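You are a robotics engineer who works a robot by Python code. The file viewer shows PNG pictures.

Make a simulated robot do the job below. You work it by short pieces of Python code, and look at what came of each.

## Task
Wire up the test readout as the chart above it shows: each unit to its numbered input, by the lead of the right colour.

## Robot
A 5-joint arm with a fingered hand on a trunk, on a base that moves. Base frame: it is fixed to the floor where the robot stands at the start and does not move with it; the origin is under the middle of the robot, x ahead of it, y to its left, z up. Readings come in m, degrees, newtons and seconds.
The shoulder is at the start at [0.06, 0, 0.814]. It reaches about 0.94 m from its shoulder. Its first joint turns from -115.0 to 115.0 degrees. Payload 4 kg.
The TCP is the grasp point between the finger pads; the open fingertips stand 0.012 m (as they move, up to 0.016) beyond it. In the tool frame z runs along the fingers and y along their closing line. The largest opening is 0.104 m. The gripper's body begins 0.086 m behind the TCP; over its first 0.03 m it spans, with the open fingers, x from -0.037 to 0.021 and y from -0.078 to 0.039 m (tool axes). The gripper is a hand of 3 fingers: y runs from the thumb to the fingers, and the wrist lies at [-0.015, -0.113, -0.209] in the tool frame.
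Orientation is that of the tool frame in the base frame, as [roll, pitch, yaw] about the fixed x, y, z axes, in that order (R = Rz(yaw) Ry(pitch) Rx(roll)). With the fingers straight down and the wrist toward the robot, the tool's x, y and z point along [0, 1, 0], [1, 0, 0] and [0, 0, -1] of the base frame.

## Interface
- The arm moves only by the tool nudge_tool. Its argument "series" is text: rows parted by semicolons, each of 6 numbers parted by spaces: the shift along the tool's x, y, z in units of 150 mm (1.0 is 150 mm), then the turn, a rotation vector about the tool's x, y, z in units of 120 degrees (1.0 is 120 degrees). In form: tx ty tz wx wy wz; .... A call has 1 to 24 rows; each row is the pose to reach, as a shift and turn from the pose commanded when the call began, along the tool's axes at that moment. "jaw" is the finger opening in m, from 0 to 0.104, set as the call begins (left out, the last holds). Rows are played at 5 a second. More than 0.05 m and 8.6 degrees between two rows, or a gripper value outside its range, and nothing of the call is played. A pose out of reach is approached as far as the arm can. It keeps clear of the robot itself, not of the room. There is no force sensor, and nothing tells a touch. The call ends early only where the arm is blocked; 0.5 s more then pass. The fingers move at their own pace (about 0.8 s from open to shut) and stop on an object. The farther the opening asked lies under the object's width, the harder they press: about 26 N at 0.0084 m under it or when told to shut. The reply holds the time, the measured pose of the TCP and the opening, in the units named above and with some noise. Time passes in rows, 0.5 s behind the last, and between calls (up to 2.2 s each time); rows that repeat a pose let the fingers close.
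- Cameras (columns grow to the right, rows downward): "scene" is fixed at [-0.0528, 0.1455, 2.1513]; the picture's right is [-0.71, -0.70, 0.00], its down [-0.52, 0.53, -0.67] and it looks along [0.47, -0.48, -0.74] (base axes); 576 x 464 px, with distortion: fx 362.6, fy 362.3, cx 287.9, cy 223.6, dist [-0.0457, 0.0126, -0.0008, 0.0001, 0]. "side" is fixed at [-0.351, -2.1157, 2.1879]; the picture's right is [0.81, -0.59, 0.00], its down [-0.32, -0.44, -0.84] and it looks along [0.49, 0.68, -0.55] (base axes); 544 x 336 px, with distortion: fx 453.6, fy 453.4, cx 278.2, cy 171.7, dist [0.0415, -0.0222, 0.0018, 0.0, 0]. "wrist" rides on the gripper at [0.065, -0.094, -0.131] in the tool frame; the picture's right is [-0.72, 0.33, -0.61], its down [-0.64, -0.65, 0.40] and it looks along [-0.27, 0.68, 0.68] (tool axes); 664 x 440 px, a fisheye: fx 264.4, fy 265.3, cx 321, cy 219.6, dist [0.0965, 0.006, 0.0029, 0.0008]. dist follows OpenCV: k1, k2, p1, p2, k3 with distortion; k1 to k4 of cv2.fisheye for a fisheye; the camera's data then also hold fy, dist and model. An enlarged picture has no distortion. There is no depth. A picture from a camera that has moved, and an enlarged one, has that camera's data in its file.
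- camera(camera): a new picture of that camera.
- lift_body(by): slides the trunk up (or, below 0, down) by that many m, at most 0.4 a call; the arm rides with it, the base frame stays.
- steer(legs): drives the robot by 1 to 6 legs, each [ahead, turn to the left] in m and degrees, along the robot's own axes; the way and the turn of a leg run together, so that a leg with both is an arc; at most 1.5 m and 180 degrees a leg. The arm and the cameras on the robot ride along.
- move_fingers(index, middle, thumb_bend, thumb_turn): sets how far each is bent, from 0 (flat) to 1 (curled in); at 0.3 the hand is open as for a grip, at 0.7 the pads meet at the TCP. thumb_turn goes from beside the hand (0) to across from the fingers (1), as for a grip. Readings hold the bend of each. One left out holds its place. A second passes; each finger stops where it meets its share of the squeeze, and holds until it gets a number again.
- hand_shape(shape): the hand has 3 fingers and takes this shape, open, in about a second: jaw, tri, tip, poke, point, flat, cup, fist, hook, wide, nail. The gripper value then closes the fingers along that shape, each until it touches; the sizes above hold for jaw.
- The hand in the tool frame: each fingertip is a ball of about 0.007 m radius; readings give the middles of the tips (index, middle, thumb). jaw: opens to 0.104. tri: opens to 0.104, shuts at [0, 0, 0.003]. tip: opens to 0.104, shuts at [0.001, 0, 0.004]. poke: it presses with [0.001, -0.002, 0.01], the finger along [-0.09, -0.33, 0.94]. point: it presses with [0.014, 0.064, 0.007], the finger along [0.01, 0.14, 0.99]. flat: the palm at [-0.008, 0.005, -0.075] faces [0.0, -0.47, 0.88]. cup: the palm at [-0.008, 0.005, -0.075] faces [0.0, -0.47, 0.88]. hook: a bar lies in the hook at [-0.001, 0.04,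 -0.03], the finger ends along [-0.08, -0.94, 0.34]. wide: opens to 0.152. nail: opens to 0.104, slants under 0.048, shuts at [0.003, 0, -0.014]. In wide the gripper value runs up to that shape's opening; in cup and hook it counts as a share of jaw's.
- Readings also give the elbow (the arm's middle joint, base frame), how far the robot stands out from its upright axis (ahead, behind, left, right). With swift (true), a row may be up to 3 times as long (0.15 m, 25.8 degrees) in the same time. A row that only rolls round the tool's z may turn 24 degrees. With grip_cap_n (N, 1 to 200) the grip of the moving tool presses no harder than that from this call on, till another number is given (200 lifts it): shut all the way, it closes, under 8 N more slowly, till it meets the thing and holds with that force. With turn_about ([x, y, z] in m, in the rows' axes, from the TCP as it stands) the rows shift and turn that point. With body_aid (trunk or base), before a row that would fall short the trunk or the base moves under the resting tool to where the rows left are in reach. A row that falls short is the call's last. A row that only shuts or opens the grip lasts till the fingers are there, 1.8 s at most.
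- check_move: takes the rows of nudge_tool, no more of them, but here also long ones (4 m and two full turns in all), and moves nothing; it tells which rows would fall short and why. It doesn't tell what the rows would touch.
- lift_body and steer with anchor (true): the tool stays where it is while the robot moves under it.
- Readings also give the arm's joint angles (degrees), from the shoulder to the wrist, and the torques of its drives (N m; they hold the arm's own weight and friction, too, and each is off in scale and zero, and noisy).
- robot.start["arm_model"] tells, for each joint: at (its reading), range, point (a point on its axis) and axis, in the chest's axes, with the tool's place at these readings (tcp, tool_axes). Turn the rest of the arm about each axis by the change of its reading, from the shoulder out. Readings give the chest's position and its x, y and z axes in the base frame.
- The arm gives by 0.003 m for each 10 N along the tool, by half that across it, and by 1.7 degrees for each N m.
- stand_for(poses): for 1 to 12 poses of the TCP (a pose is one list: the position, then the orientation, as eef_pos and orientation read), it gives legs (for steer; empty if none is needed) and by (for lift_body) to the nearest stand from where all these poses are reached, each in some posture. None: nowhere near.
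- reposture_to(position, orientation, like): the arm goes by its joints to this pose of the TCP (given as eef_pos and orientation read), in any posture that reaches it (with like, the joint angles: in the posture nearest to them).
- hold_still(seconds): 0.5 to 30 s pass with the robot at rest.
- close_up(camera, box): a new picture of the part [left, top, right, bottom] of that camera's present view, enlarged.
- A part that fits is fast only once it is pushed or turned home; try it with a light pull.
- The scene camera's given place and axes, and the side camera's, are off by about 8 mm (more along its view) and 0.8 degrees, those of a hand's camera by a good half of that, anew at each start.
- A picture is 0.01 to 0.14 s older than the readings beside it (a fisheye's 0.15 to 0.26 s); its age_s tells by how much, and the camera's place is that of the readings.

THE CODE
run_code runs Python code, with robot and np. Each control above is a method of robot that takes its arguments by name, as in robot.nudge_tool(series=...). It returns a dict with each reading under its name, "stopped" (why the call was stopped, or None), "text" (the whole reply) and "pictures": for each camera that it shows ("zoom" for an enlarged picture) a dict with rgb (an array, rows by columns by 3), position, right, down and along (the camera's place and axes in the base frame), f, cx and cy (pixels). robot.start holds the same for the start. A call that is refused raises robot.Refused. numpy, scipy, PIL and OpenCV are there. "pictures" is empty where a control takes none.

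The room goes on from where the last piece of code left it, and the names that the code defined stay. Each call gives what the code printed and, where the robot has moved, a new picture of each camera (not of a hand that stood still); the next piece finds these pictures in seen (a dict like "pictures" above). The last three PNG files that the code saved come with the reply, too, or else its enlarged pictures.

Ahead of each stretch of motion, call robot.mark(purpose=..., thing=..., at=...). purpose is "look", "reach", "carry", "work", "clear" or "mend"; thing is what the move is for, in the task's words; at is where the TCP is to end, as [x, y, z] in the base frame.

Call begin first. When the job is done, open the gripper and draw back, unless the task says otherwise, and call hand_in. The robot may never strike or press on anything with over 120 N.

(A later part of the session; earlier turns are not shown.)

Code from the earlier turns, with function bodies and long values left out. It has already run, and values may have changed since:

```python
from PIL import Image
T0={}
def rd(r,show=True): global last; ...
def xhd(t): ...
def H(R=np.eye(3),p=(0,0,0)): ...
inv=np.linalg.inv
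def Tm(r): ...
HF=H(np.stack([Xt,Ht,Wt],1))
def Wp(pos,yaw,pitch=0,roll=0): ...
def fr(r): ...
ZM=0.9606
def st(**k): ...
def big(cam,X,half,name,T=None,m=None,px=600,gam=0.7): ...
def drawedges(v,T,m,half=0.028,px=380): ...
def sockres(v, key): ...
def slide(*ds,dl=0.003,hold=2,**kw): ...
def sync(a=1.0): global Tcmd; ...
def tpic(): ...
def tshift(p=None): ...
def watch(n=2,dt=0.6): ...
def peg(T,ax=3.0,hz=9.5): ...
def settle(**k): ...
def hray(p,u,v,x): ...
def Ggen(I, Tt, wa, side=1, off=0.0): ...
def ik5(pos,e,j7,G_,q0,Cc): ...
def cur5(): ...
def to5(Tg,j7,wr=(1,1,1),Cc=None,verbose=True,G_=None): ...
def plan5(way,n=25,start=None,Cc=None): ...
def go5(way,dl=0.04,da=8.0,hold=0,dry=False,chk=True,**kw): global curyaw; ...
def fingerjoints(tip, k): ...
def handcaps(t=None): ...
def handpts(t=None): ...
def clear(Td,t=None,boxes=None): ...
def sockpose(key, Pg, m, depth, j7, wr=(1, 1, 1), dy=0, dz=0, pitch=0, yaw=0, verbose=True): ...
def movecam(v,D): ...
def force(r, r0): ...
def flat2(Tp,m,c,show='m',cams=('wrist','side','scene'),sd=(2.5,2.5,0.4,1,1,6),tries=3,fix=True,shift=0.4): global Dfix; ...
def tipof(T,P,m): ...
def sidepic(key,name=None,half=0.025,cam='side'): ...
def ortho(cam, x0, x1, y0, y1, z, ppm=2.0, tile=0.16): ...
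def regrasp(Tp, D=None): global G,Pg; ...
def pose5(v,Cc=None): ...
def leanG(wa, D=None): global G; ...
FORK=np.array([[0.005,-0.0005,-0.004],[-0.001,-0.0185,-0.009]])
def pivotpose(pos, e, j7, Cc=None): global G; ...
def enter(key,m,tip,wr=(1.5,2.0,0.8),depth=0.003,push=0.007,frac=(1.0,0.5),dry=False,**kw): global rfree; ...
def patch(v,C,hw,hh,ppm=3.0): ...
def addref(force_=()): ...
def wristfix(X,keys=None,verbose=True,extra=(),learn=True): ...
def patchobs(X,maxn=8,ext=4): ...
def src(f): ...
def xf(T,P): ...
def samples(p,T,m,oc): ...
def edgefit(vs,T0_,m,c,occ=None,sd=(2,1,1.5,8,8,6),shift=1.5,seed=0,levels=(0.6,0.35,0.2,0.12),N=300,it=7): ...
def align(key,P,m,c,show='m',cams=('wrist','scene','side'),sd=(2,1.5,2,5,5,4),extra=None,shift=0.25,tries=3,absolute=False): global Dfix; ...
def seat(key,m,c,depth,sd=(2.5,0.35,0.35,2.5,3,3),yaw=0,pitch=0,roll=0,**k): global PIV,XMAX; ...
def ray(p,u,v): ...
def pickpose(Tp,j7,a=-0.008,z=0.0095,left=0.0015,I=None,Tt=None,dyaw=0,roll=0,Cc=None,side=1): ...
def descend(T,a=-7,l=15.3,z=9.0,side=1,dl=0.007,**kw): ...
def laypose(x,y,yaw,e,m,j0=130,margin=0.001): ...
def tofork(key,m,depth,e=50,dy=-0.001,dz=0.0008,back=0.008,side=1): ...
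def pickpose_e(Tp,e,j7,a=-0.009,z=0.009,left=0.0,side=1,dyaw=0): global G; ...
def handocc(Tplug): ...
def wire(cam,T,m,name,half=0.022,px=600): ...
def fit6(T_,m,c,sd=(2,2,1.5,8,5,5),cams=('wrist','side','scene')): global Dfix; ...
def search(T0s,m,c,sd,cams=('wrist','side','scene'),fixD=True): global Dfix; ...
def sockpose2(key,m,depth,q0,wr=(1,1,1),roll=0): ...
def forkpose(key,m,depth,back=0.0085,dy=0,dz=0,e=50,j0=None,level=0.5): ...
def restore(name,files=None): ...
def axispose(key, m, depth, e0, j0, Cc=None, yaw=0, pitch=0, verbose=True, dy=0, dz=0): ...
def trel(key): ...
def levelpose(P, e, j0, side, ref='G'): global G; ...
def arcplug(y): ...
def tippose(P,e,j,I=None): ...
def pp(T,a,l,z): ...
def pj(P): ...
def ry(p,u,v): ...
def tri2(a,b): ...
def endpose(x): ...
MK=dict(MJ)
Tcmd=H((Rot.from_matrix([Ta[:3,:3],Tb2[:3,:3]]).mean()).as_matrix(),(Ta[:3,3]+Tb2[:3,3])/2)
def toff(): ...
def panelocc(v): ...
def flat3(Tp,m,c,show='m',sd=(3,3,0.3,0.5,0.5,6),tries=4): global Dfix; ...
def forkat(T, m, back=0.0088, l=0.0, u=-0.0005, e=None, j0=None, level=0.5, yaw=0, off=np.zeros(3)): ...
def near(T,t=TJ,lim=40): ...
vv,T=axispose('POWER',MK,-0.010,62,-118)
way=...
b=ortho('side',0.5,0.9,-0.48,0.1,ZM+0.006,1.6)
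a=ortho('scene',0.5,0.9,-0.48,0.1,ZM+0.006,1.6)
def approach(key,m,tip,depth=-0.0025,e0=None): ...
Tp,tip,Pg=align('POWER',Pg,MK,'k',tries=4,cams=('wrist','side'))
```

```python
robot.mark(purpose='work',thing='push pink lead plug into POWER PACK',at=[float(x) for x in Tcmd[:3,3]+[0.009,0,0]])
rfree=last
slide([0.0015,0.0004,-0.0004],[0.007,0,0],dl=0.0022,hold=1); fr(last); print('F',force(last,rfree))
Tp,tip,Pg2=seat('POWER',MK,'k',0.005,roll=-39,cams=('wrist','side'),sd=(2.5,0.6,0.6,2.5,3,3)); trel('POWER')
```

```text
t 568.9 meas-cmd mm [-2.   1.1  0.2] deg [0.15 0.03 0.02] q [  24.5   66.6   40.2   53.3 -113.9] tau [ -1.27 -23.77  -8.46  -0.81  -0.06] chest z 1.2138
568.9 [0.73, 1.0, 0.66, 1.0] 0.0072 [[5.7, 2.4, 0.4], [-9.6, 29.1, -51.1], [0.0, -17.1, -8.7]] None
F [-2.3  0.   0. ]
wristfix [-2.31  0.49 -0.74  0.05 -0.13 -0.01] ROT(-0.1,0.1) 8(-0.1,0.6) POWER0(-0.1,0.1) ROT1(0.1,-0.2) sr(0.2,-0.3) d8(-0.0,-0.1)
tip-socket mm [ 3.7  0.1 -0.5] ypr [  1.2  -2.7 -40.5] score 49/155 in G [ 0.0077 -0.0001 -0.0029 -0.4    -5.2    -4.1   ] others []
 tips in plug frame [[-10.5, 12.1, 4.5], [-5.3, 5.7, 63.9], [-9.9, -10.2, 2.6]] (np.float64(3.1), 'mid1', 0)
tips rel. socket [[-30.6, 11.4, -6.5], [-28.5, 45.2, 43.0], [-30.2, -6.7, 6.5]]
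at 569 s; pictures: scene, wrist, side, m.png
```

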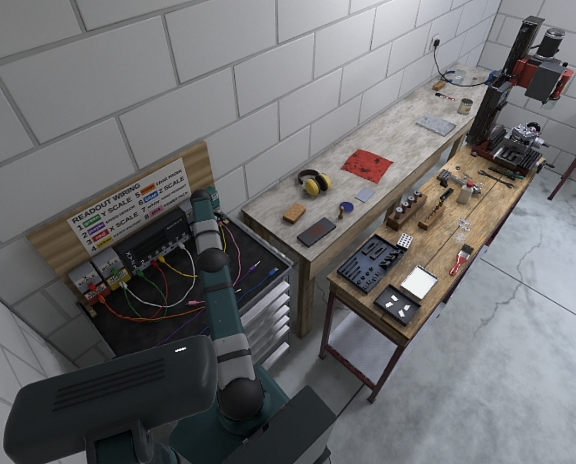

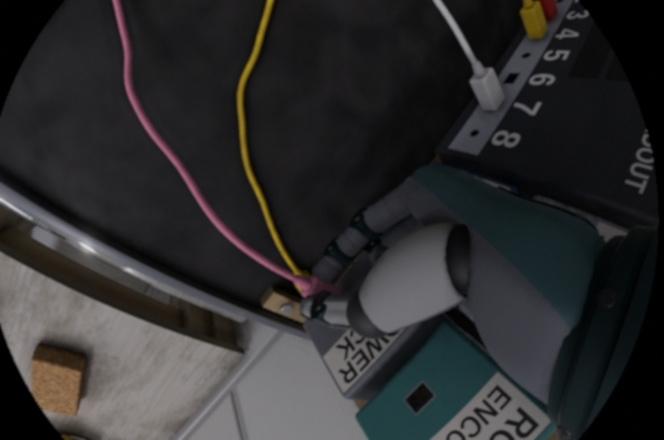

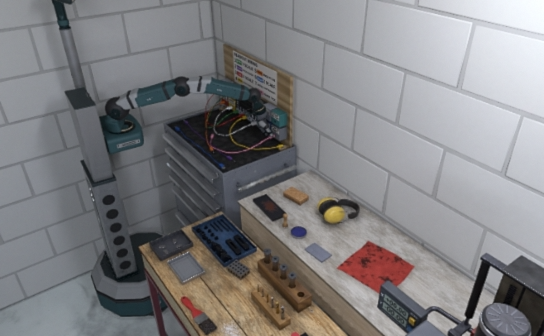

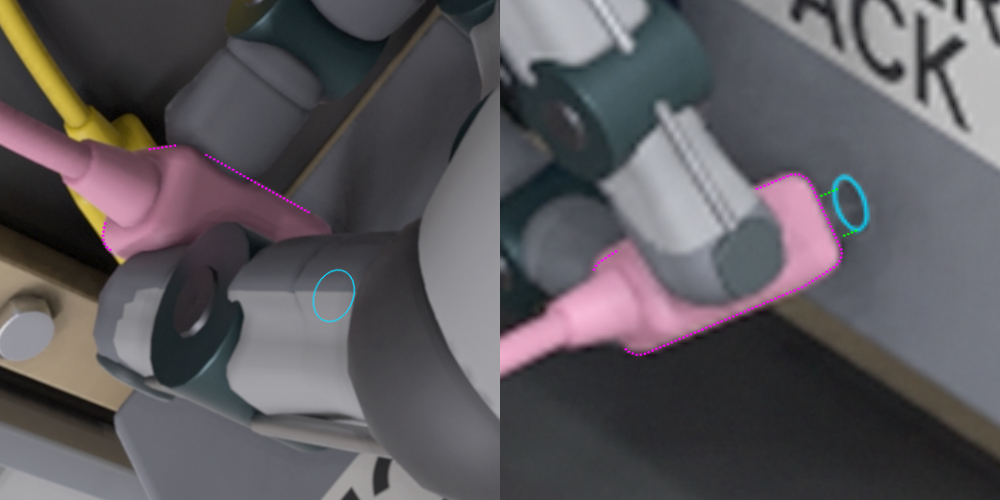

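```python
slide([0.0035,-0.0005,0.0008],dl=0.0018,hold=1); fr(last); print('F',force(last,rfree))
Tp,tip,Pg2=seat('POWER',MK,'k',0.005,roll=-39,cams=('wrist','side'),sd=(2.5,0.6,0.6,2.5,3,3)); trel('POWER')
print(near(Dfix@Tm(last),xhd(last['fingertips'])))
```

```text
t 569.8 meas-cmd mm [-2.9  1.8  1.4] deg [ 0.25  0.12 -0.15] q [  24.4   67.5   38.2   54.4 -113.8] tau [ -1.8  -25.57  -9.51  -1.8   -0.25] chest z 1.2138
569.8 [0.73, 1.0, 0.66, 1.0] 0.0069 [[5.7, 2.4, 0.4], [-9.6, 29.1, -51.1], [1.4, -16.9, -7.8]] None
F [-6.3  1.7 -0.5]
wristfix [-2.26 -1.62  0.95 -0.04 -0.13  0.11] ROT(-0.0,0.1) 8(-0.2,0.6) sr(0.2,-0.2) d8(-0.0,-0.2)
tip-socket mm [ 5.   0.  -0.4] ypr [ -0.2  -0.6 -40.5] score 50/148 in G [ 0.0063  0.0035 -0.0038 -0.3    -2.8    -4.2   ] others []
 tips in plug frame [[-9.2, 8.5, 4.5], [-6.6, 1.9, 64.1], [-9.7, -12.8, 1.8]] (np.float64(0.4), 'mid1', 0)
tips rel. socket [[-28.0, 9.5, -2.8], [-25.7, 43.3, 46.7], [-28.6, -8.5, 8.9]]
{'panel': (2.8, 'mid1')}
at 570 s; pictures: scene, wrist, side, m.png
```

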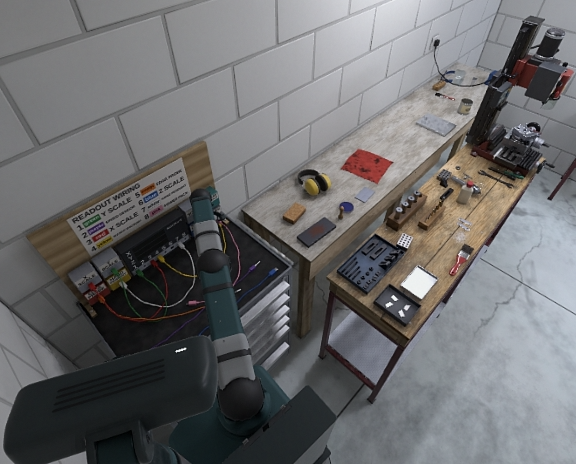

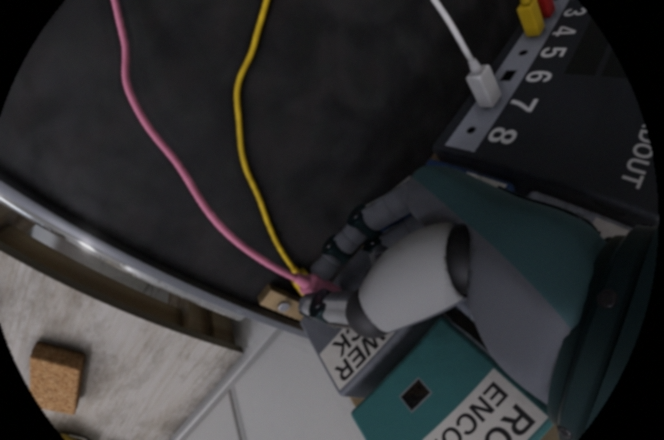

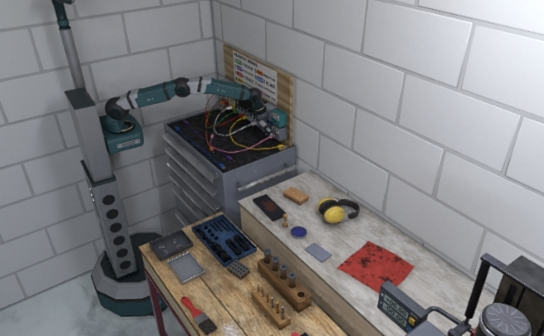

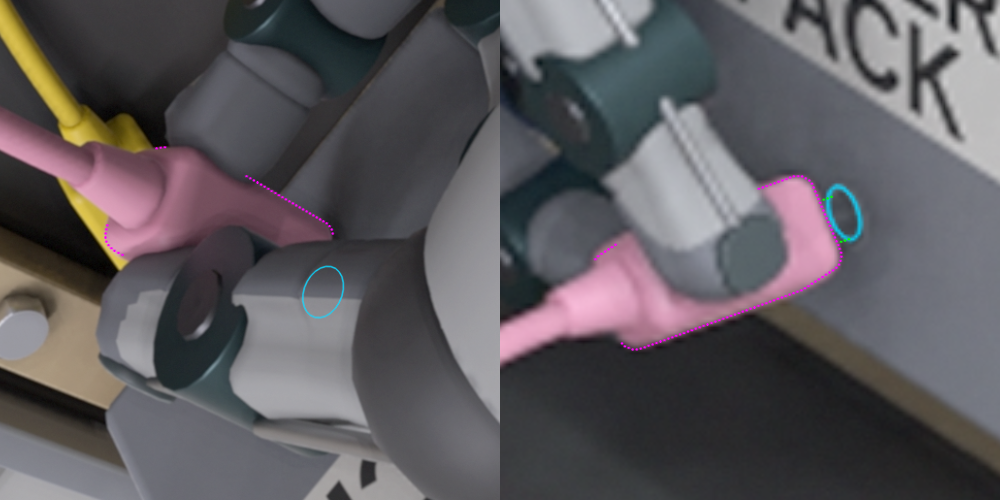

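```python
slide([-0.0035,0.0007,0],dl=0.004,hold=0)
st(index=0.70,thumb_bend=0.52)
Tp,tip,Pg2=seat('POWER',MK,'k',0.005,roll=-39,cams=('wrist','side'),sd=(2,0.5,0.5,4,5,5)); trel('POWER')
off=toff(); print(off*1000)
TF=np.array([FORK[0],[-0.0096,0.0291,-0.0511],FORK[1]])
for e in (62,55,48):
    vf=forkat(Tp,MK,back=0.0085,e=e,level=0,off=off); print(e,near(H(p=off+[0.009,0,0])@pose5(vf),TF))
```

```text
t 570.4 meas-cmd mm [0.4 0.6 1.5] deg [ 0.14 -0.07  0.02] q [  24.4   66.6   39.8   53.5 -113.9] tau [ -0.68 -24.93  -7.74  -0.7    0.  ] chest z 1.2138
571.6 [0.71, 1.0, 0.55, 1.0] 0.0234 [[5.4, 3.0, 5.5], [-9.6, 29.1, -51.1], [0.2, -28.0, -16.5]] None
    [ -0.31 -24.44  -7.64  -0.29   0.02]
wristfix [-1.83  0.81 -0.89  0.14 -0.17 -0.11] ROT(-0.2,-0.0) 8(-0.2,0.6) ROT1(0.3,0.0) sr(0.3,-0.2) d8(0.0,-0.1)
tip-socket mm [ 4.9  0.  -0.4] ypr [  1.4  -0.4 -44. ] score 79/213 in G [ 0.006   0.0004 -0.0035  1.3    -3.4    -7.8   ] others []
 tips in plug frame [[-6.7, 14.5, 1.7], [-5.2, 1.2, 64.3], [-12.5, -23.4, 1.9]] (np.float64(0.7), 'mid1', 0)
tips rel. socket [[-25.8, 10.9, -9.5], [-25.6, 44.9, 44.8], [-31.2, -16.4, 17.0]]
[-1.327   1.1351  0.4369]
fork tips in plug frame [[-22.0, 9.9, 1.9], [-22.7, -9.2, -2.6]] j7 -110
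62 {'panel': (4.1, 'mid1')}
fork tips in plug frame [[-22.0, 10.0, 1.1], [-22.7, -9.4, -1.8]] j7 -114
55 {'panel': (6.8, 'mid1')}
fork tips in plug frame [[-22.2, 10.2, -0.1], [-22.5, -9.5, -0.6]] j7 -120
48 {'panel': (10.3, 'mid1')}
at 572 s; pictures: scene, wrist, side, m.png
```

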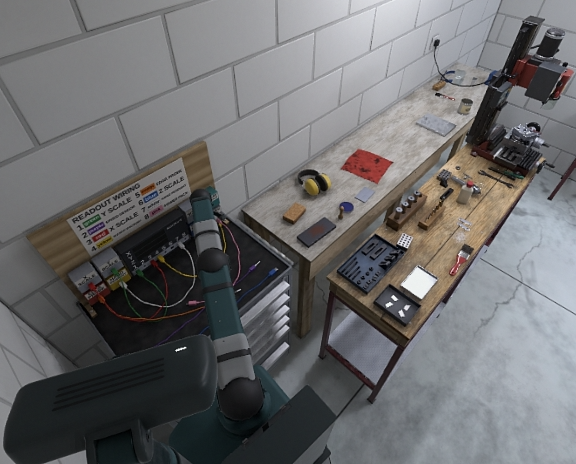

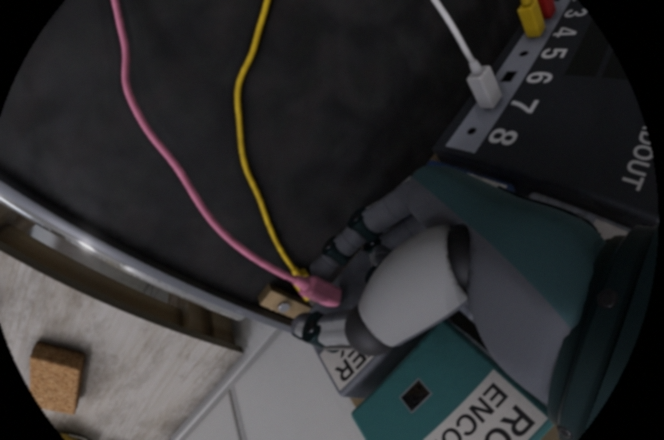

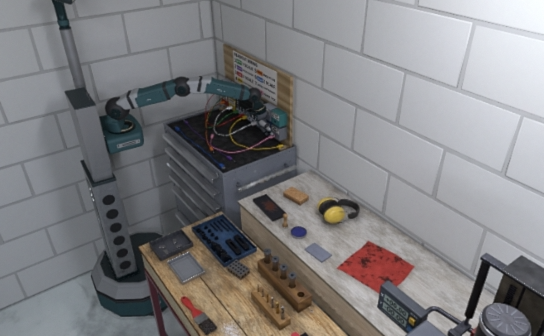

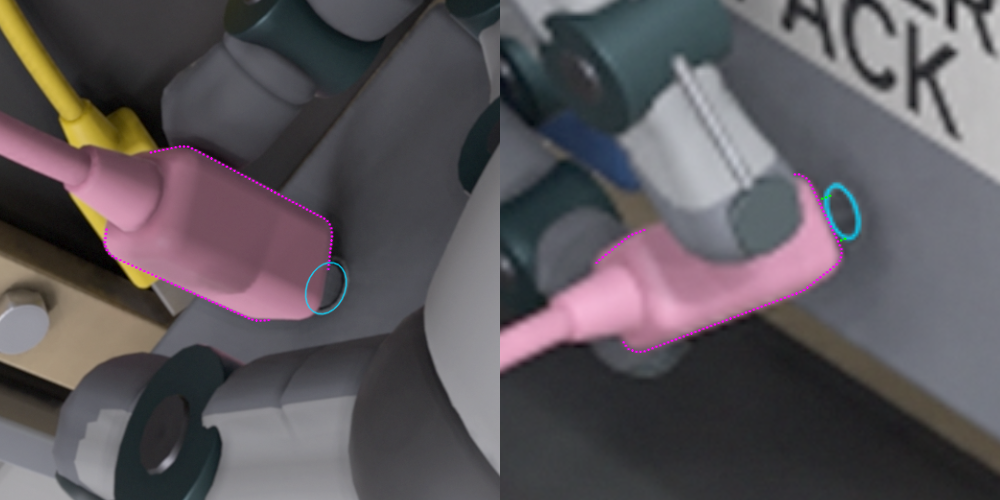

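```python
FORK=np.array([[0.0045,0.0004,-0.003],[-0.0006,-0.0136,-0.006]]); TF=np.array([FORK[0],[-0.0096,0.0291,-0.0511],FORK[1]])
def tofork(Tp,m,e,level=0,j0=None,yaw=0,back=0.0088,out=0.002,dry=False):
    off=toff(); vf=forkat(Tp,m,back=back,u=0,e=e,j0=j0,level=level,yaw=yaw,off=off); c5=cur5()
    pl=(Tcmd@HF)[:3,:3]@np.array([0.2,0.91,0.36]); pl-=Tp[:3,0]*(pl@Tp[:3,0])
    way=[c5+np.r_[pl*out-0.002*Tp[:3,0],0,0],(c5+vf)/2+np.r_[pl*out,0,0],vf]
    for v in way: print(np.round(xf(inv(Tp),xf(pose5(v),np.array(last['fingertips']))+off)[[0,2]]*1000,1).tolist())
    print(near(H(p=off+[0.009,0,0])@pose5(vf),TF))
    if dry: return way
    go5(way,dl=0.006,da=5,chk=False,hold=0,grip_cap_n=18); st(index=0.76,thumb_bend=0.665)
tofork(Tp,MK,50,dry=True);
```

```text
fork tips in plug frame [[-22.4, 7.5, 1.0], [-22.9, -7.5, -1.0]] j7 -114
[[-8.7, 16.4, 2.1], [-14.4, -21.5, 2.5]]
[[-12.4, 15.7, -1.3], [-22.3, -21.3, 1.7]]
[[-18.0, 12.6, -4.8], [-32.3, -22.7, 0.2]]
{'panel': (8.6, 'mid1')}
at 572 s; pictures: none, as the robot has not moved
```

```python
robot.mark(purpose='work',thing='press pink lead plug home in POWER PACK',at=[float(x) for x in Tcmd[:3,3]+[-0.004,0,0]])
tofork(Tp,MK,50)
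Tp,tip,Pg2=seat('POWER',MK,'k',0.005,roll=-44,cams=('wrist','side'),sd=(2,0.5,0.5,4,5,5)); trel('POWER'); print(force(last,rfree))
```

```text
fork tips in plug frame [[-22.4, 7.5, 1.0], [-22.9, -7.5, -1.0]] j7 -114
[[-8.7, 16.4, 2.1], [-14.4, -21.5, 2.5]]
[[-12.4, 15.7, -1.3], [-22.3, -21.3, 1.7]]
[[-18.0, 12.6, -4.8], [-32.3, -22.7, 0.2]]
{'panel': (8.6, 'mid1')}
clear mm {'panel': (np.float64(1.2), 'mid1', 0), 'board': (np.float64(47.2), 'mid1', 0), 'mat': (np.float64(46.5), 'idx1', 74), 'footR': (np.float64(46.9), 'idxtip', 74), 'rimR': (np.float64(72.9), 'idxtip', 74), 'plug4': (np.float64(161.1), 'palm', 55), 'plug7': (np.float64(69.8), 'palm', 60)}
t 573.3 meas-cmd mm [-1.7  0.3  0.5] deg [ 0.19 -0.04 -0.07] q [  25.2   52.5   74.8   12.7 -113.8] tau [ -0.38 -22.18  -6.84  -0.65   0.05] chest z 1.2138
574.6 [0.73, 1.0, 0.66, 1.0] 0.0001 [[6.6, 0.9, -0.1], [-9.6, 29.1, -51.1], [2.0, -10.7, -5.7]] None
    [ -1.5  -22.8   -7.68  -1.03   0.  ]
wristfix [-1.42 -1.51 -0.47 -0.03 -0.09 -0.02] ROT(-0.1,0.1) 8(-0.4,0.7) ROT1(0.1,-0.2) sr(0.3,-0.2) d8(0.1,-0.1)
tip-socket mm [ 5.1 -0.3 -0.1] ypr [ -2.4  -2.  -44.8] score 54/158 in G [ 0.0217  0.0091 -0.001   9.3    10.4     1.7   ] others []
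 tips in plug frame [[-24.8, 5.9, -4.6], [-35.0, 6.7, 55.1], [-25.7, -7.8, -3.9]] (np.float64(17.9), 'mid1', 0)
tips rel. socket [[-43.2, 2.7, -9.2], [-53.1, 45.8, 32.1], [-44.9, -6.5, 0.8]]
[-6.3  2.3  3.9]
at 575 s; pictures: scene, wrist, side, m.png
```

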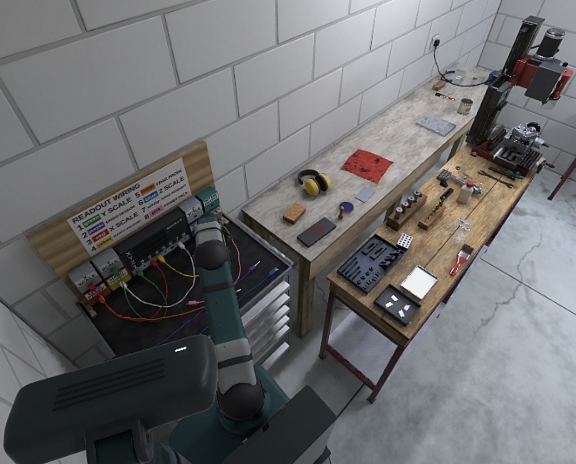

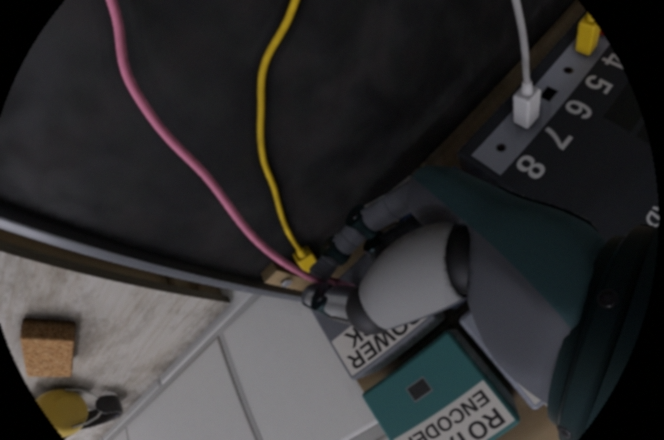

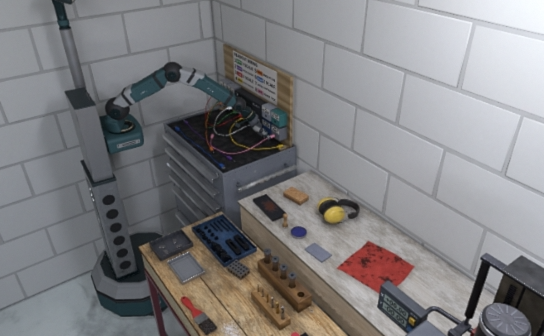

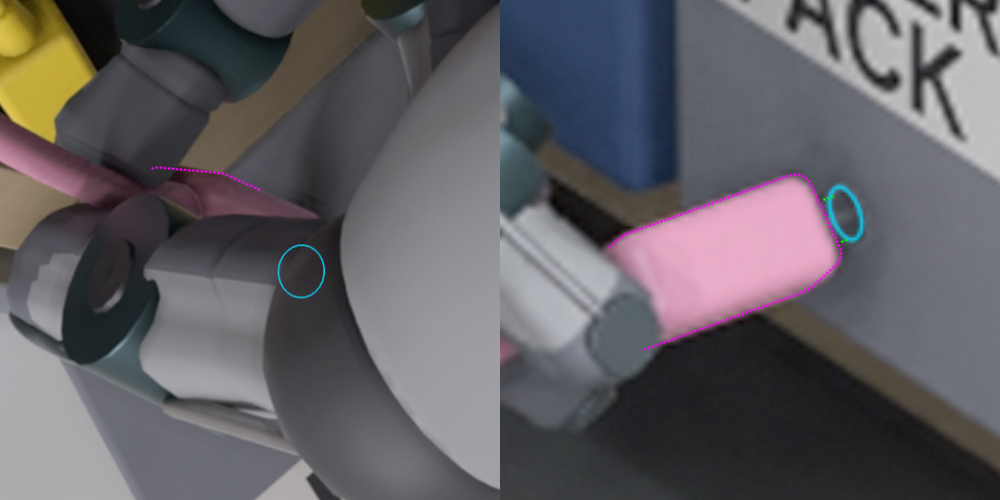

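```python
slide([0.004,0.001,0.0015],[0.010,0.0005,0],dl=0.003,hold=1); fr(last); print('F',force(last,rfree))
Tp,tip,Pg2=seat('POWER',MK,'k',0.008,roll=-44,cams=('wrist','side'),sd=(2.5,0.5,0.5,4,5,5)); trel('POWER')
```

```text
t 576.4 meas-cmd mm [-9.3  2.8 -3.2] deg [0.67 0.06 0.18] q [  24.7   53.8   72.6   14.2 -113.3] tau [ -8.61 -30.42 -18.03  -5.65  -0.86] chest z 1.2146
576.4 [0.76, 1.0, 0.64, 1.0] 0.0001 [[4.8, -0.3, -8.5], [-9.6, 29.1, -51.1], [0.7, -13.5, -7.0]] None
F [-29.1   5.9  -1.3]
wristfix [-3.1  -0.67 -0.62  0.06 -0.16 -0.01] ROT(-0.2,0.0) 8(-0.4,0.5) ROT1(0.2,-0.1) sr(0.3,-0.2) d8(0.1,-0.2)
tip-socket mm [ 5.7 -0.4 -0.5] ypr [ -8.9   7.3 -45.6] score 43/133 in G [ 0.0198  0.003   0.0023 11.4    21.7     1.3   ] others []
 tips in plug frame [[-23.9, 7.7, -5.5], [-41.0, 12.6, 45.1], [-20.8, -4.7, -11.1]] (np.float64(11.7), 'mid1', 0)
tips rel. socket [[-42.0, 8.5, -3.8], [-48.5, 49.7, 30.1], [-40.3, -4.5, 0.7]]
at 576 s; pictures: scene, wrist, side, m.png
```

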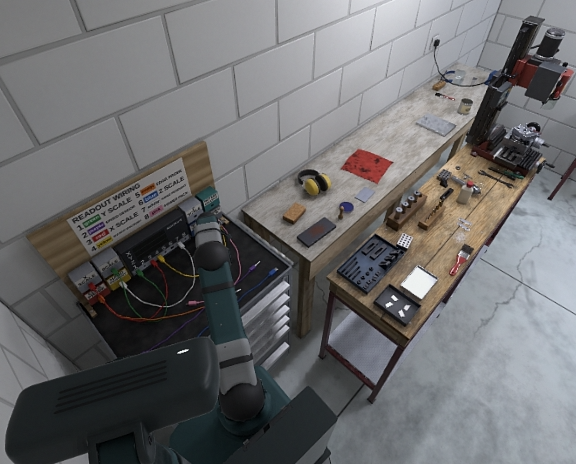

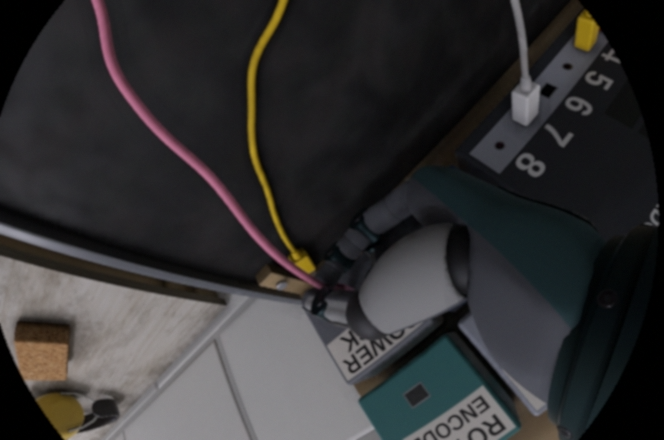

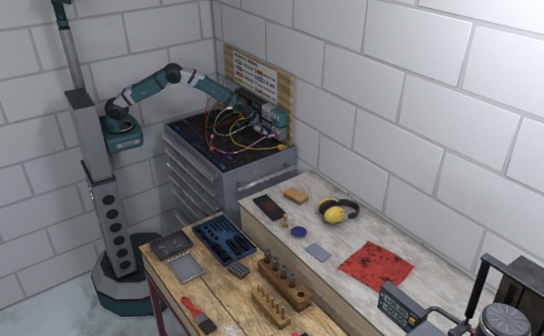

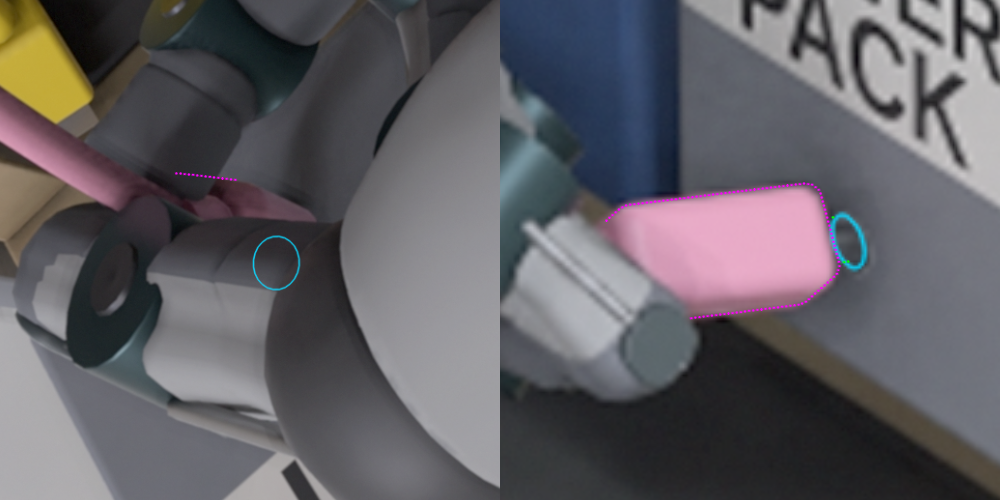

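```python
robot.mark(purpose='mend',thing='pink lead plug canted in POWER PACK',at=[float(x) for x in Tcmd[:3,3]+[-0.012,0,0]])
slide([-0.0125,0.0005,0.0005],dl=0.005,hold=0)
st(index=0.715,thumb_bend=0.54)
Tp,tip,Pg2=seat('POWER',MK,'k',0.0057,roll=-45,yaw=-3,pitch=2,cams=('wrist','side'),sd=(2,0.5,0.5,4,6,6)); trel('POWER'); print(toff()*1000)
```

```text
t 577.5 meas-cmd mm [ 0.5  1.1 -0.2] deg [ 0.27 -0.24  0.09] q [  25.    52.5   74.6   12.9 -113.7] tau [ -1.71 -24.77  -8.6   -1.27  -0.11] chest z 1.2156
578.8 [0.72, 1.0, 0.55, 1.0] 0.018 [[4.2, 3.6, 4.0], [-9.6, 29.1, -51.1], [0.2, -24.6, -14.0]] None
    [ -3.65 -24.02 -11.    -2.36  -0.26]
wristfix [-1.13 -0.86 -1.22 -0.02 -0.02  0.04] ROT(-0.0,0.2) 8(-0.3,0.6) ROT1(-0.2,-0.5) sr(0.3,-0.2) d8(0.1,-0.2)
tip-socket mm [ 6.  -0.5 -0.2] ypr [ -5.1  -2.1 -42.9] score 76/197 in G [ 0.0227  0.0091 -0.0032  7.2    12.3     3.2   ] others []
 tips in plug frame [[-21.8, 8.0, -4.4], [-38.4, 7.4, 55.6], [-31.2, -24.3, -1.8]] (np.float64(18.5), 'mid1', 0)
tips rel. socket [[-38.9, 6.4, -10.5], [-53.4, 48.2, 33.2], [-51.0, -14.5, 13.0]]
[-4.9382 -0.3003 -0.8441]
at 579 s; pictures: scene, wrist, side, m.png
```

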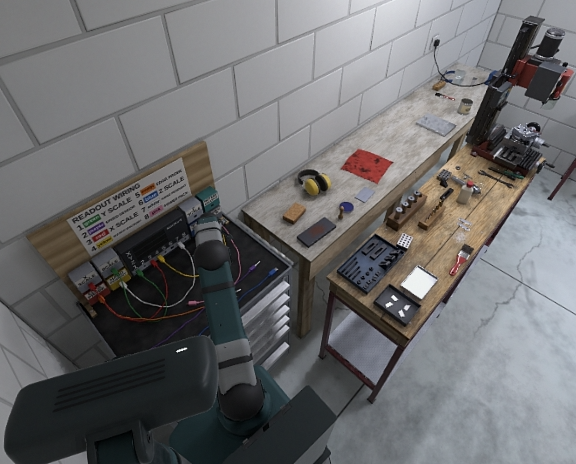

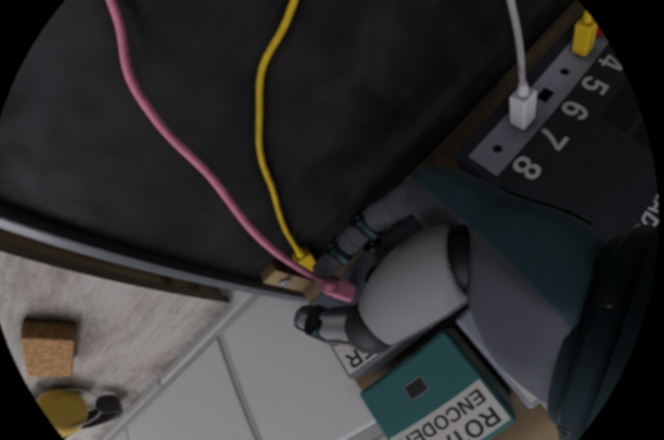

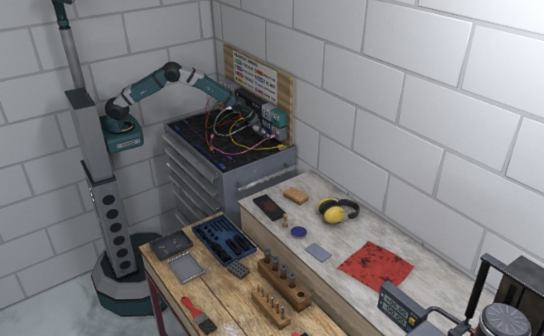

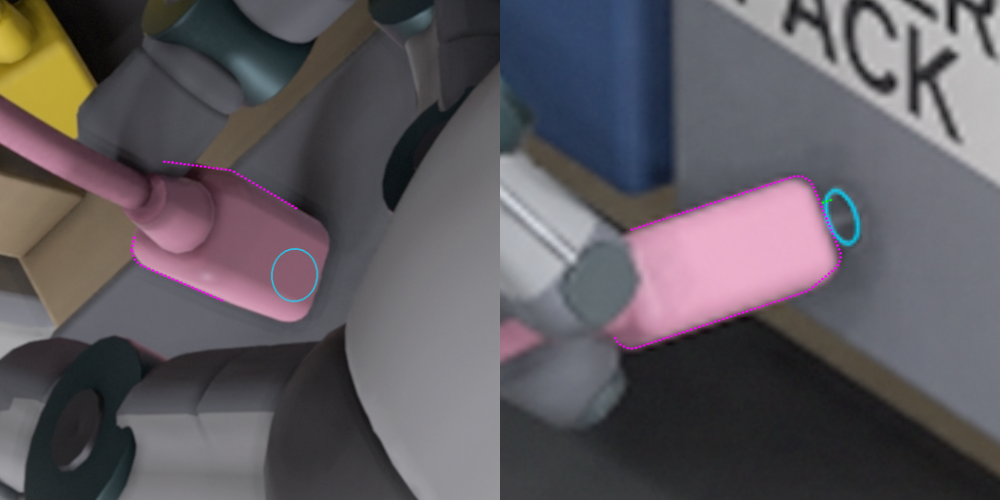

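```python
off=np.array([-0.003,-0.001,-0.0003])
Tax=Wp(T0['POWER']+[0.006-0.010-0.01385,0,0],0,0,-44)
Fk=FORK.copy(); FORK=Fk+[[0.001,0,0.001],[0.001,0.001,0]]
vf=forkat(Tax,MK,back=0.0092,u=0,e=50,level=0,off=off); FORK=Fk; c5=cur5(); print(c5,vf)
vf[:3]+=[0,0.0005,0.0005]
go5([(c5+vf)/2+[-0.003,0,0,0,0],vf],dl=0.004,chk=False,hold=0,grip_cap_n=18)
st(index=0.76,thumb_bend=0.66)
Tp,tip,Pg2=seat('POWER',MK,'k',0.006,roll=-44,cams=('wrist','side'),sd=(2,0.5,0.5,4,6,6)); trel('POWER'); print(force(last,rfree))
```

```text
fork tips in plug frame [[-23.0, 7.3, 0.3], [-23.1, -7.3, -0.3]] j7 -116
[   0.8557   -0.3912    1.0323   50.0449 -113.7637] [   0.8571   -0.3902    1.0329   50.     -115.7637]
clear mm {'panel': (np.float64(14.8), 'mid1', 49), 'board': (np.float64(60.8), 'mid1', 49), 'mat': (np.float64(49.0), 'idx1', 0), 'footR': (np.float64(51.1), 'idxtip', 0), 'rimR': (np.float64(76.7), 'thumbtip', 0), 'plug4': (np.float64(158.4), 'palm', 49), 'plug7': (np.float64(67.2), 'palm', 49)}
t 579.9 meas-cmd mm [-4.8  0.7 -0.6] deg [ 0.11  0.03 -0.24] q [  25.    52.    75.7   12.3 -115.7] tau [ -4.49 -25.72 -12.34  -2.93  -0.34] chest z 1.215
581.2 [0.72, 1.0, 0.67, 1.0] 0.0016 [[6.7, 2.0, 3.0], [-9.6, 29.1, -51.1], [1.6, -11.5, -5.8]] None
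    [ -2.88 -22.38  -9.27  -1.51  -0.14]
wristfix [-2.14  0.22 -1.09  0.06 -0.05  0.06] ROT(-0.1,0.1) 8(-0.4,0.7) POWER0(-0.0,0.1) ROT1(0.0,-0.3) sr(0.3,-0.2) d8(0.1,-0.2)
tip-socket mm [ 6.3 -0.4 -0.2] ypr [ -4.6  -0.4 -42.3] score 56/155 in G [ 0.0209  0.0068 -0.0057  7.4    14.      4.7   ] others []
 tips in plug frame [[-23.0, 9.2, -3.7], [-38.7, 11.1, 56.9], [-25.1, -7.3, -0.5]] (np.float64(16.8), 'mid1', 0)
tips rel. socket [[-40.0, 7.7, -9.5], [-52.6, 51.1, 33.9], [-43.0, -2.2, 4.0]]
[-10.5   2.8   4.7]
at 581 s; pictures: scene, wrist, side, m.png
```

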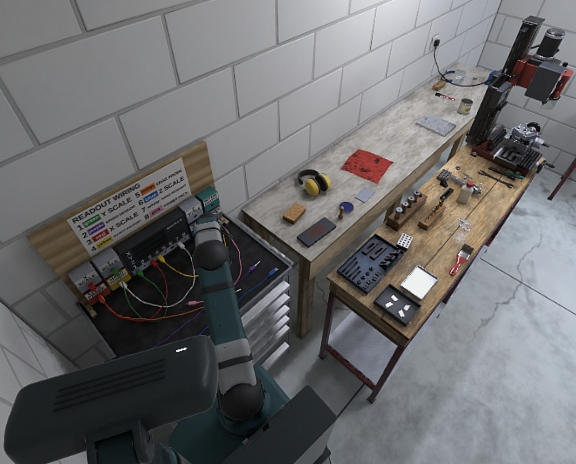

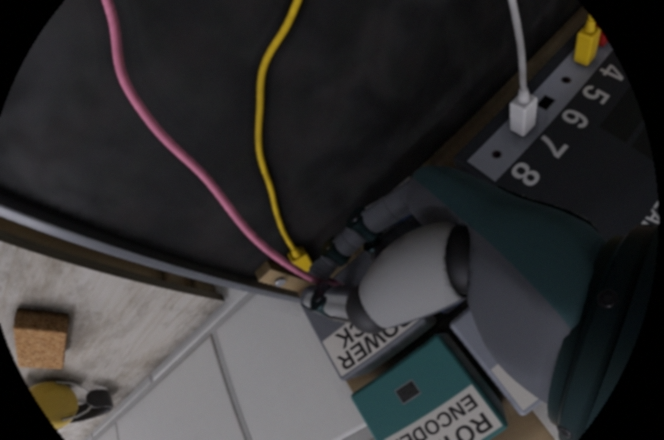

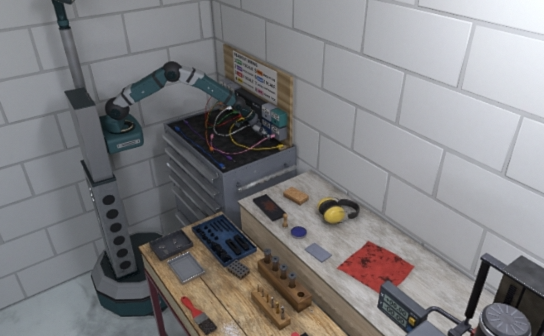

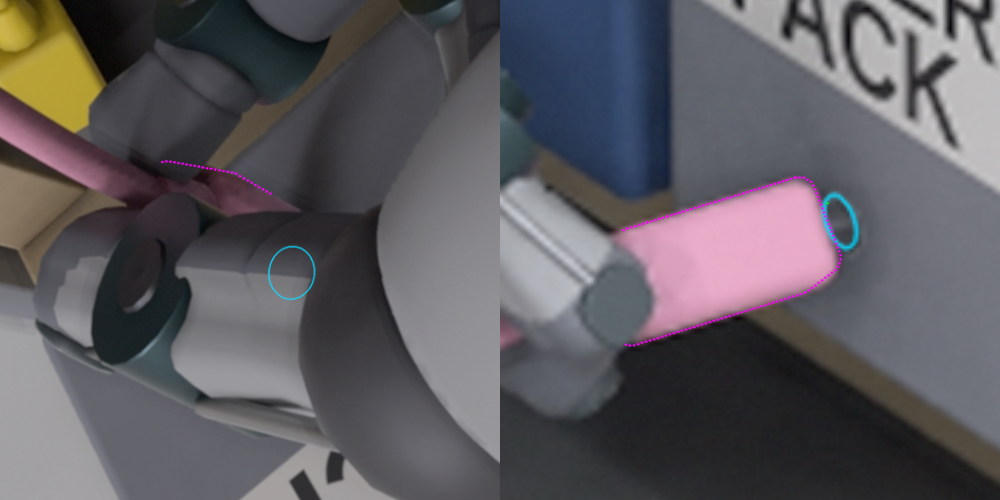

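```python
slide([0.001,-0.0025,-0.0005],[0.003,-0.001,-0.0012],dl=0.002,hold=1); fr(last); print('F',force(last,rfree))
Tp,tip,Pg2=seat('POWER',MK,'k',0.007,roll=-44,cams=('wrist','side'),sd=(2,0.5,0.5,4,6,6)); trel('POWER')
```

```text
t 582.7 meas-cmd mm [-4.6 -0.1  0.7] deg [ 0.11  0.13 -0.14] q [  25.    53.    73.8   13.4 -115.7] tau [ -4.18 -24.54 -11.22  -2.43  -0.29] chest z 1.215
582.7 [0.72, 1.0, 0.62, 1.0] 0.0047 [[7.3, -0.2, 0.9], [-9.6, 29.1, -51.1], [-1.7, -13.6, -7.9]] None
F [-14.1   3.2   2.8]
wristfix [-2.57  0.16 -1.3  -0.02 -0.05  0.06] ROT(-0.1,0.1) 8(-0.4,0.7) POWER0(-0.1,0.1) ROT1(0.0,-0.3) sr(0.3,-0.2) d8(0.1,-0.2)
tip-socket mm [ 7.4 -0.2 -0.2] ypr [ -0.9  -1.  -43.9] score 54/148 in G [ 0.0213  0.0076 -0.0024  9.4    10.9     3.7   ] others []
 tips in plug frame [[-24.7, 6.9, -5.1], [-35.2, 10.1, 55.9], [-24.0, -10.9, -0.5]] (np.float64(15.3), 'mid1', 0)
tips rel. socket [[-41.0, 2.0, -9.4], [-51.5, 46.8, 32.1], [-40.7, -7.7, 6.3]]
at 583 s; pictures: scene, wrist, side, m.png
```

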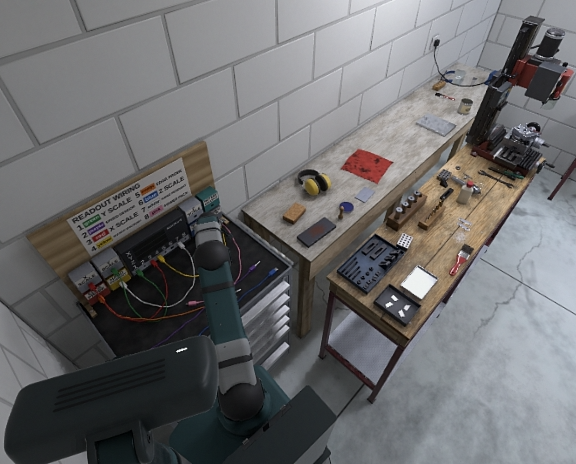

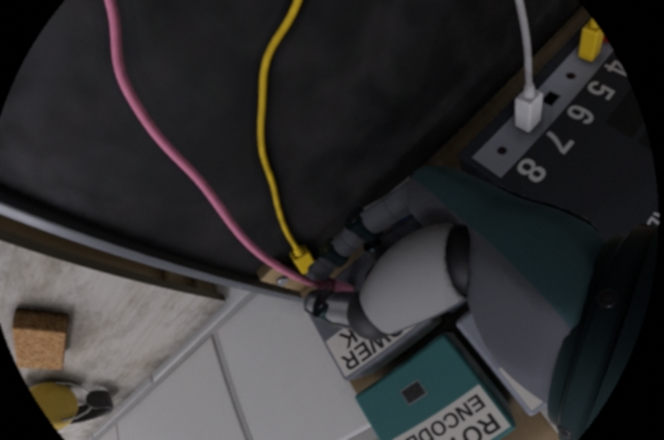

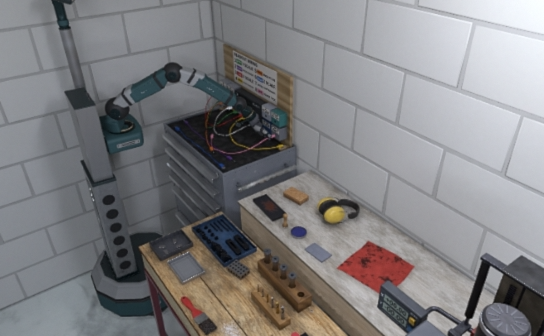

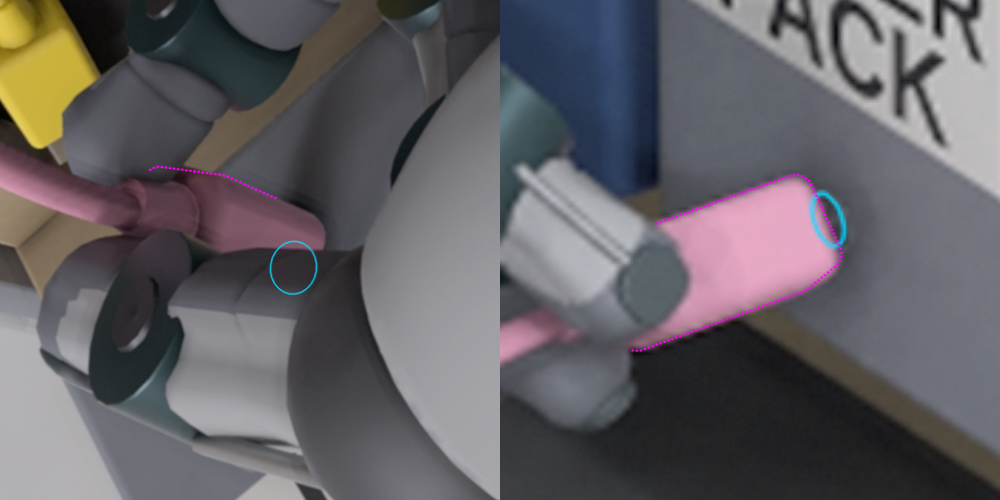

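```python
slide([0.0045,-0.0005,-0.0005],dl=0.0016,hold=1); fr(last); print('F',force(last,rfree))
Tp,tip,Pg2=seat('POWER',MK,'k',0.009,roll=-44,cams=('wrist','side'),sd=(2,0.5,0.5,4,6,6)); trel('POWER')
```

```text
t 583.8 meas-cmd mm [-5.   1.4  0.2] deg [ 0.19  0.13 -0.29] q [  24.9   53.7   72.6   13.9 -115.5] tau [ -5.28 -25.46 -12.45  -2.96  -0.38] chest z 1.215
583.8 [0.72, 1.0, 0.66, 1.0] 0.0026 [[6.8, -0.0, 2.5], [-9.6, 29.1, -51.1], [1.3, -13.1, -6.7]] None
F [-16.8   3.2   2. ]
wristfix [-2.26 -1.03 -1.39 -0.   -0.07  0.  ] ROT(-0.1,0.1) 8(-0.4,0.6) POWER0(-0.1,-0.0) ROT1(0.0,-0.3) sr(0.3,-0.2) d8(0.1,-0.1)
tip-socket mm [10.1 -0.1  0.1] ypr [  0.9  -4.6 -44.8] score 50/150 in G [ 0.0197  0.0071 -0.0026  8.      6.9     2.5   ] others []
 tips in plug frame [[-22.2, 7.3, -4.0], [-29.7, 8.9, 58.7], [-24.0, -9.2, -0.6]] (np.float64(11.1), 'mid1', 0)
tips rel. socket [[-35.2, 1.5, -11.5], [-46.9, 46.6, 31.1], [-38.0, -7.9, 2.3]]
at 584 s; pictures: scene, wrist, side, m.png
```

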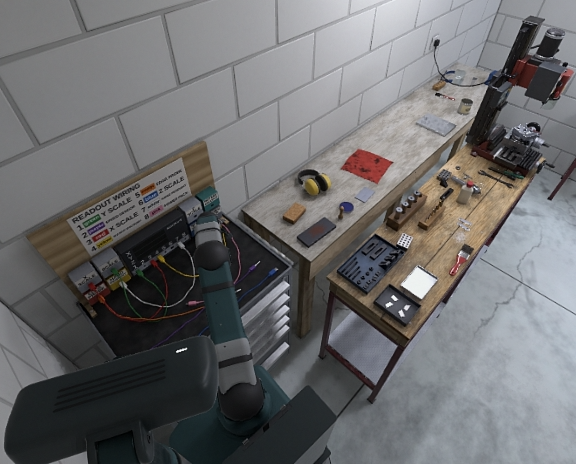

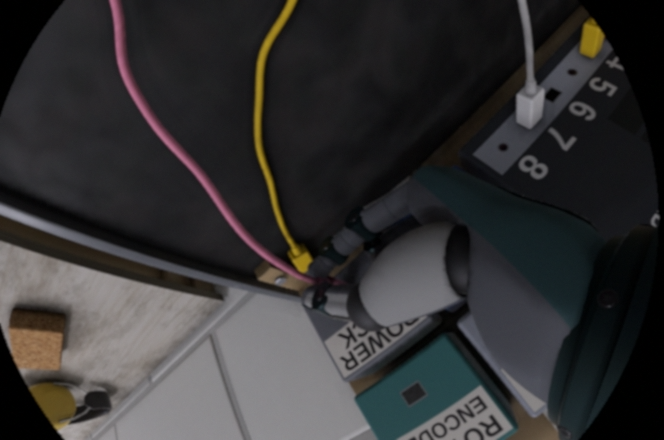

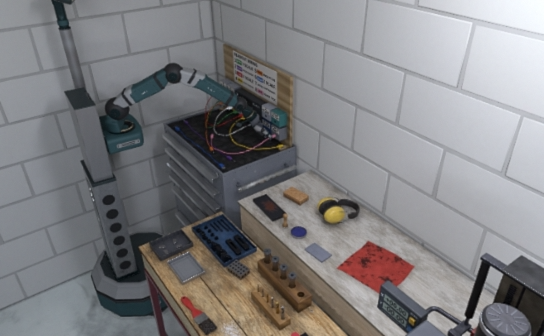

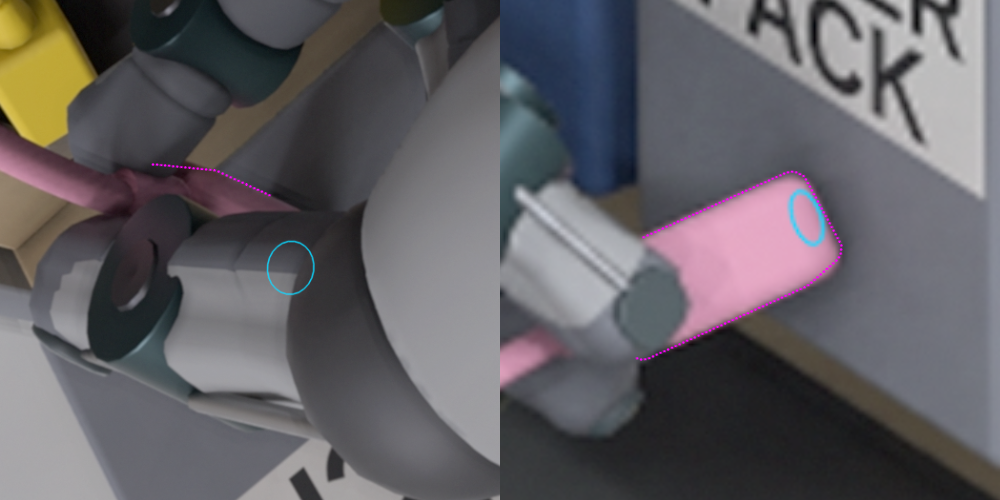

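```python
slide([0.002,0.0003,0.0022],dl=0.0016,hold=1); fr(last); print('F',force(last,rfree))
Tp,tip,Pg2=seat('POWER',MK,'k',0.010,roll=-44,cams=('wrist','side'),sd=(1.5,0.5,0.5,4,5,5),show='m1'); trel('POWER')
robot.mark(purpose='work',thing='light pull on pink lead plug in POWER PACK',at=[float(x) for x in Tcmd[:3,3]+[-0.012,0,0]])
slide([-0.013,0.0005,0],dl=0.004,hold=1); fr(last); print('F',force(last,rfree))
Tp,tip,Pg2=seat('POWER',MK,'k',0.010,roll=-44,cams=('wrist','side'),sd=(1.5,0.5,0.5,4,5,5)); trel('POWER')
```

```text
t 584.7 meas-cmd mm [-7.1  1.1  0.1] deg [ 0.35  0.14 -0.17] q [  24.9   53.6   72.3   14.4 -115.5] tau [ -6.28 -26.57 -12.82  -3.52  -0.45] chest z 1.215
584.7 [0.72, 1.0, 0.69, 1.0] 0.0022 [[6.8, -0.0, 2.5], [-9.6, 29.1, -51.1], [0.3, -12.9, -5.5]] None
F [-19.6   3.5   1.8]
wristfix [-1.18 -0.97 -1.49 -0.05 -0.03 -0.01] ROT(-0.0,0.3) 8(-0.4,0.6) POWER0(-0.1,-0.2) ROT1(-0.1,-0.6) sr(0.3,-0.2) d8(0.1,-0.1)
tip-socket mm [10.5 -0.1 -0.1] ypr [  0.6  -1.4 -43.7] score 51/145 in G [ 0.0189  0.0076 -0.003  10.1     9.4     3.8   ] others []
 tips in plug frame [[-21.1, 7.3, -4.5], [-31.4, 10.3, 57.7], [-22.1, -8.9, -1.4]] (np.float64(11.3), 'mid1', 0)
tips rel. socket [[-34.3, 1.6, -9.5], [-46.0, 46.6, 33.2], [-35.5, -8.0, 3.9]]
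t 586.1 meas-cmd mm [0.1 0.  1.9] deg [-0.05  0.02 -0.26] q [  25.2   52.2   75.    12.7 -115.8] tau [ -0.4  -21.53  -7.12  -0.58   0.05] chest z 1.2141
586.1 [0.71, 1.0, 0.66, 1.0] 0.0043 [[7.1, 3.5, 4.3], [-9.6, 29.1, -51.1], [1.3, -13.0, -6.2]] None
F [-4.3  2.8  4.8]
wristfix [-1.56 -0.96 -0.52  0.04 -0.07  0.  ] ROT(-0.1,0.1) 8(-0.4,0.6) POWER0(-0.0,0.1) ROT1(0.1,-0.3) sr(0.2,-0.3) d8(0.1,-0.1)
tip-socket mm [10.6 -0.2 -0.2] ypr [ -0.6  -0.8 -42.9] score 61/174 in G [ 0.0242  0.0113 -0.0052  9.9    10.7     4.9   ] others []
 tips in plug frame [[-26.0, 8.2, -3.8], [-38.9, 8.6, 58.1], [-29.5, -11.6, -0.3]] (np.float64(17.0), 'mid1', 0)
tips rel. socket [[-39.1, 3.7, -9.3], [-52.2, 46.2, 35.6], [-42.9, -8.4, 6.7]]
at 586 s; pictures: scene, wrist, side, m1.png, m.png
```

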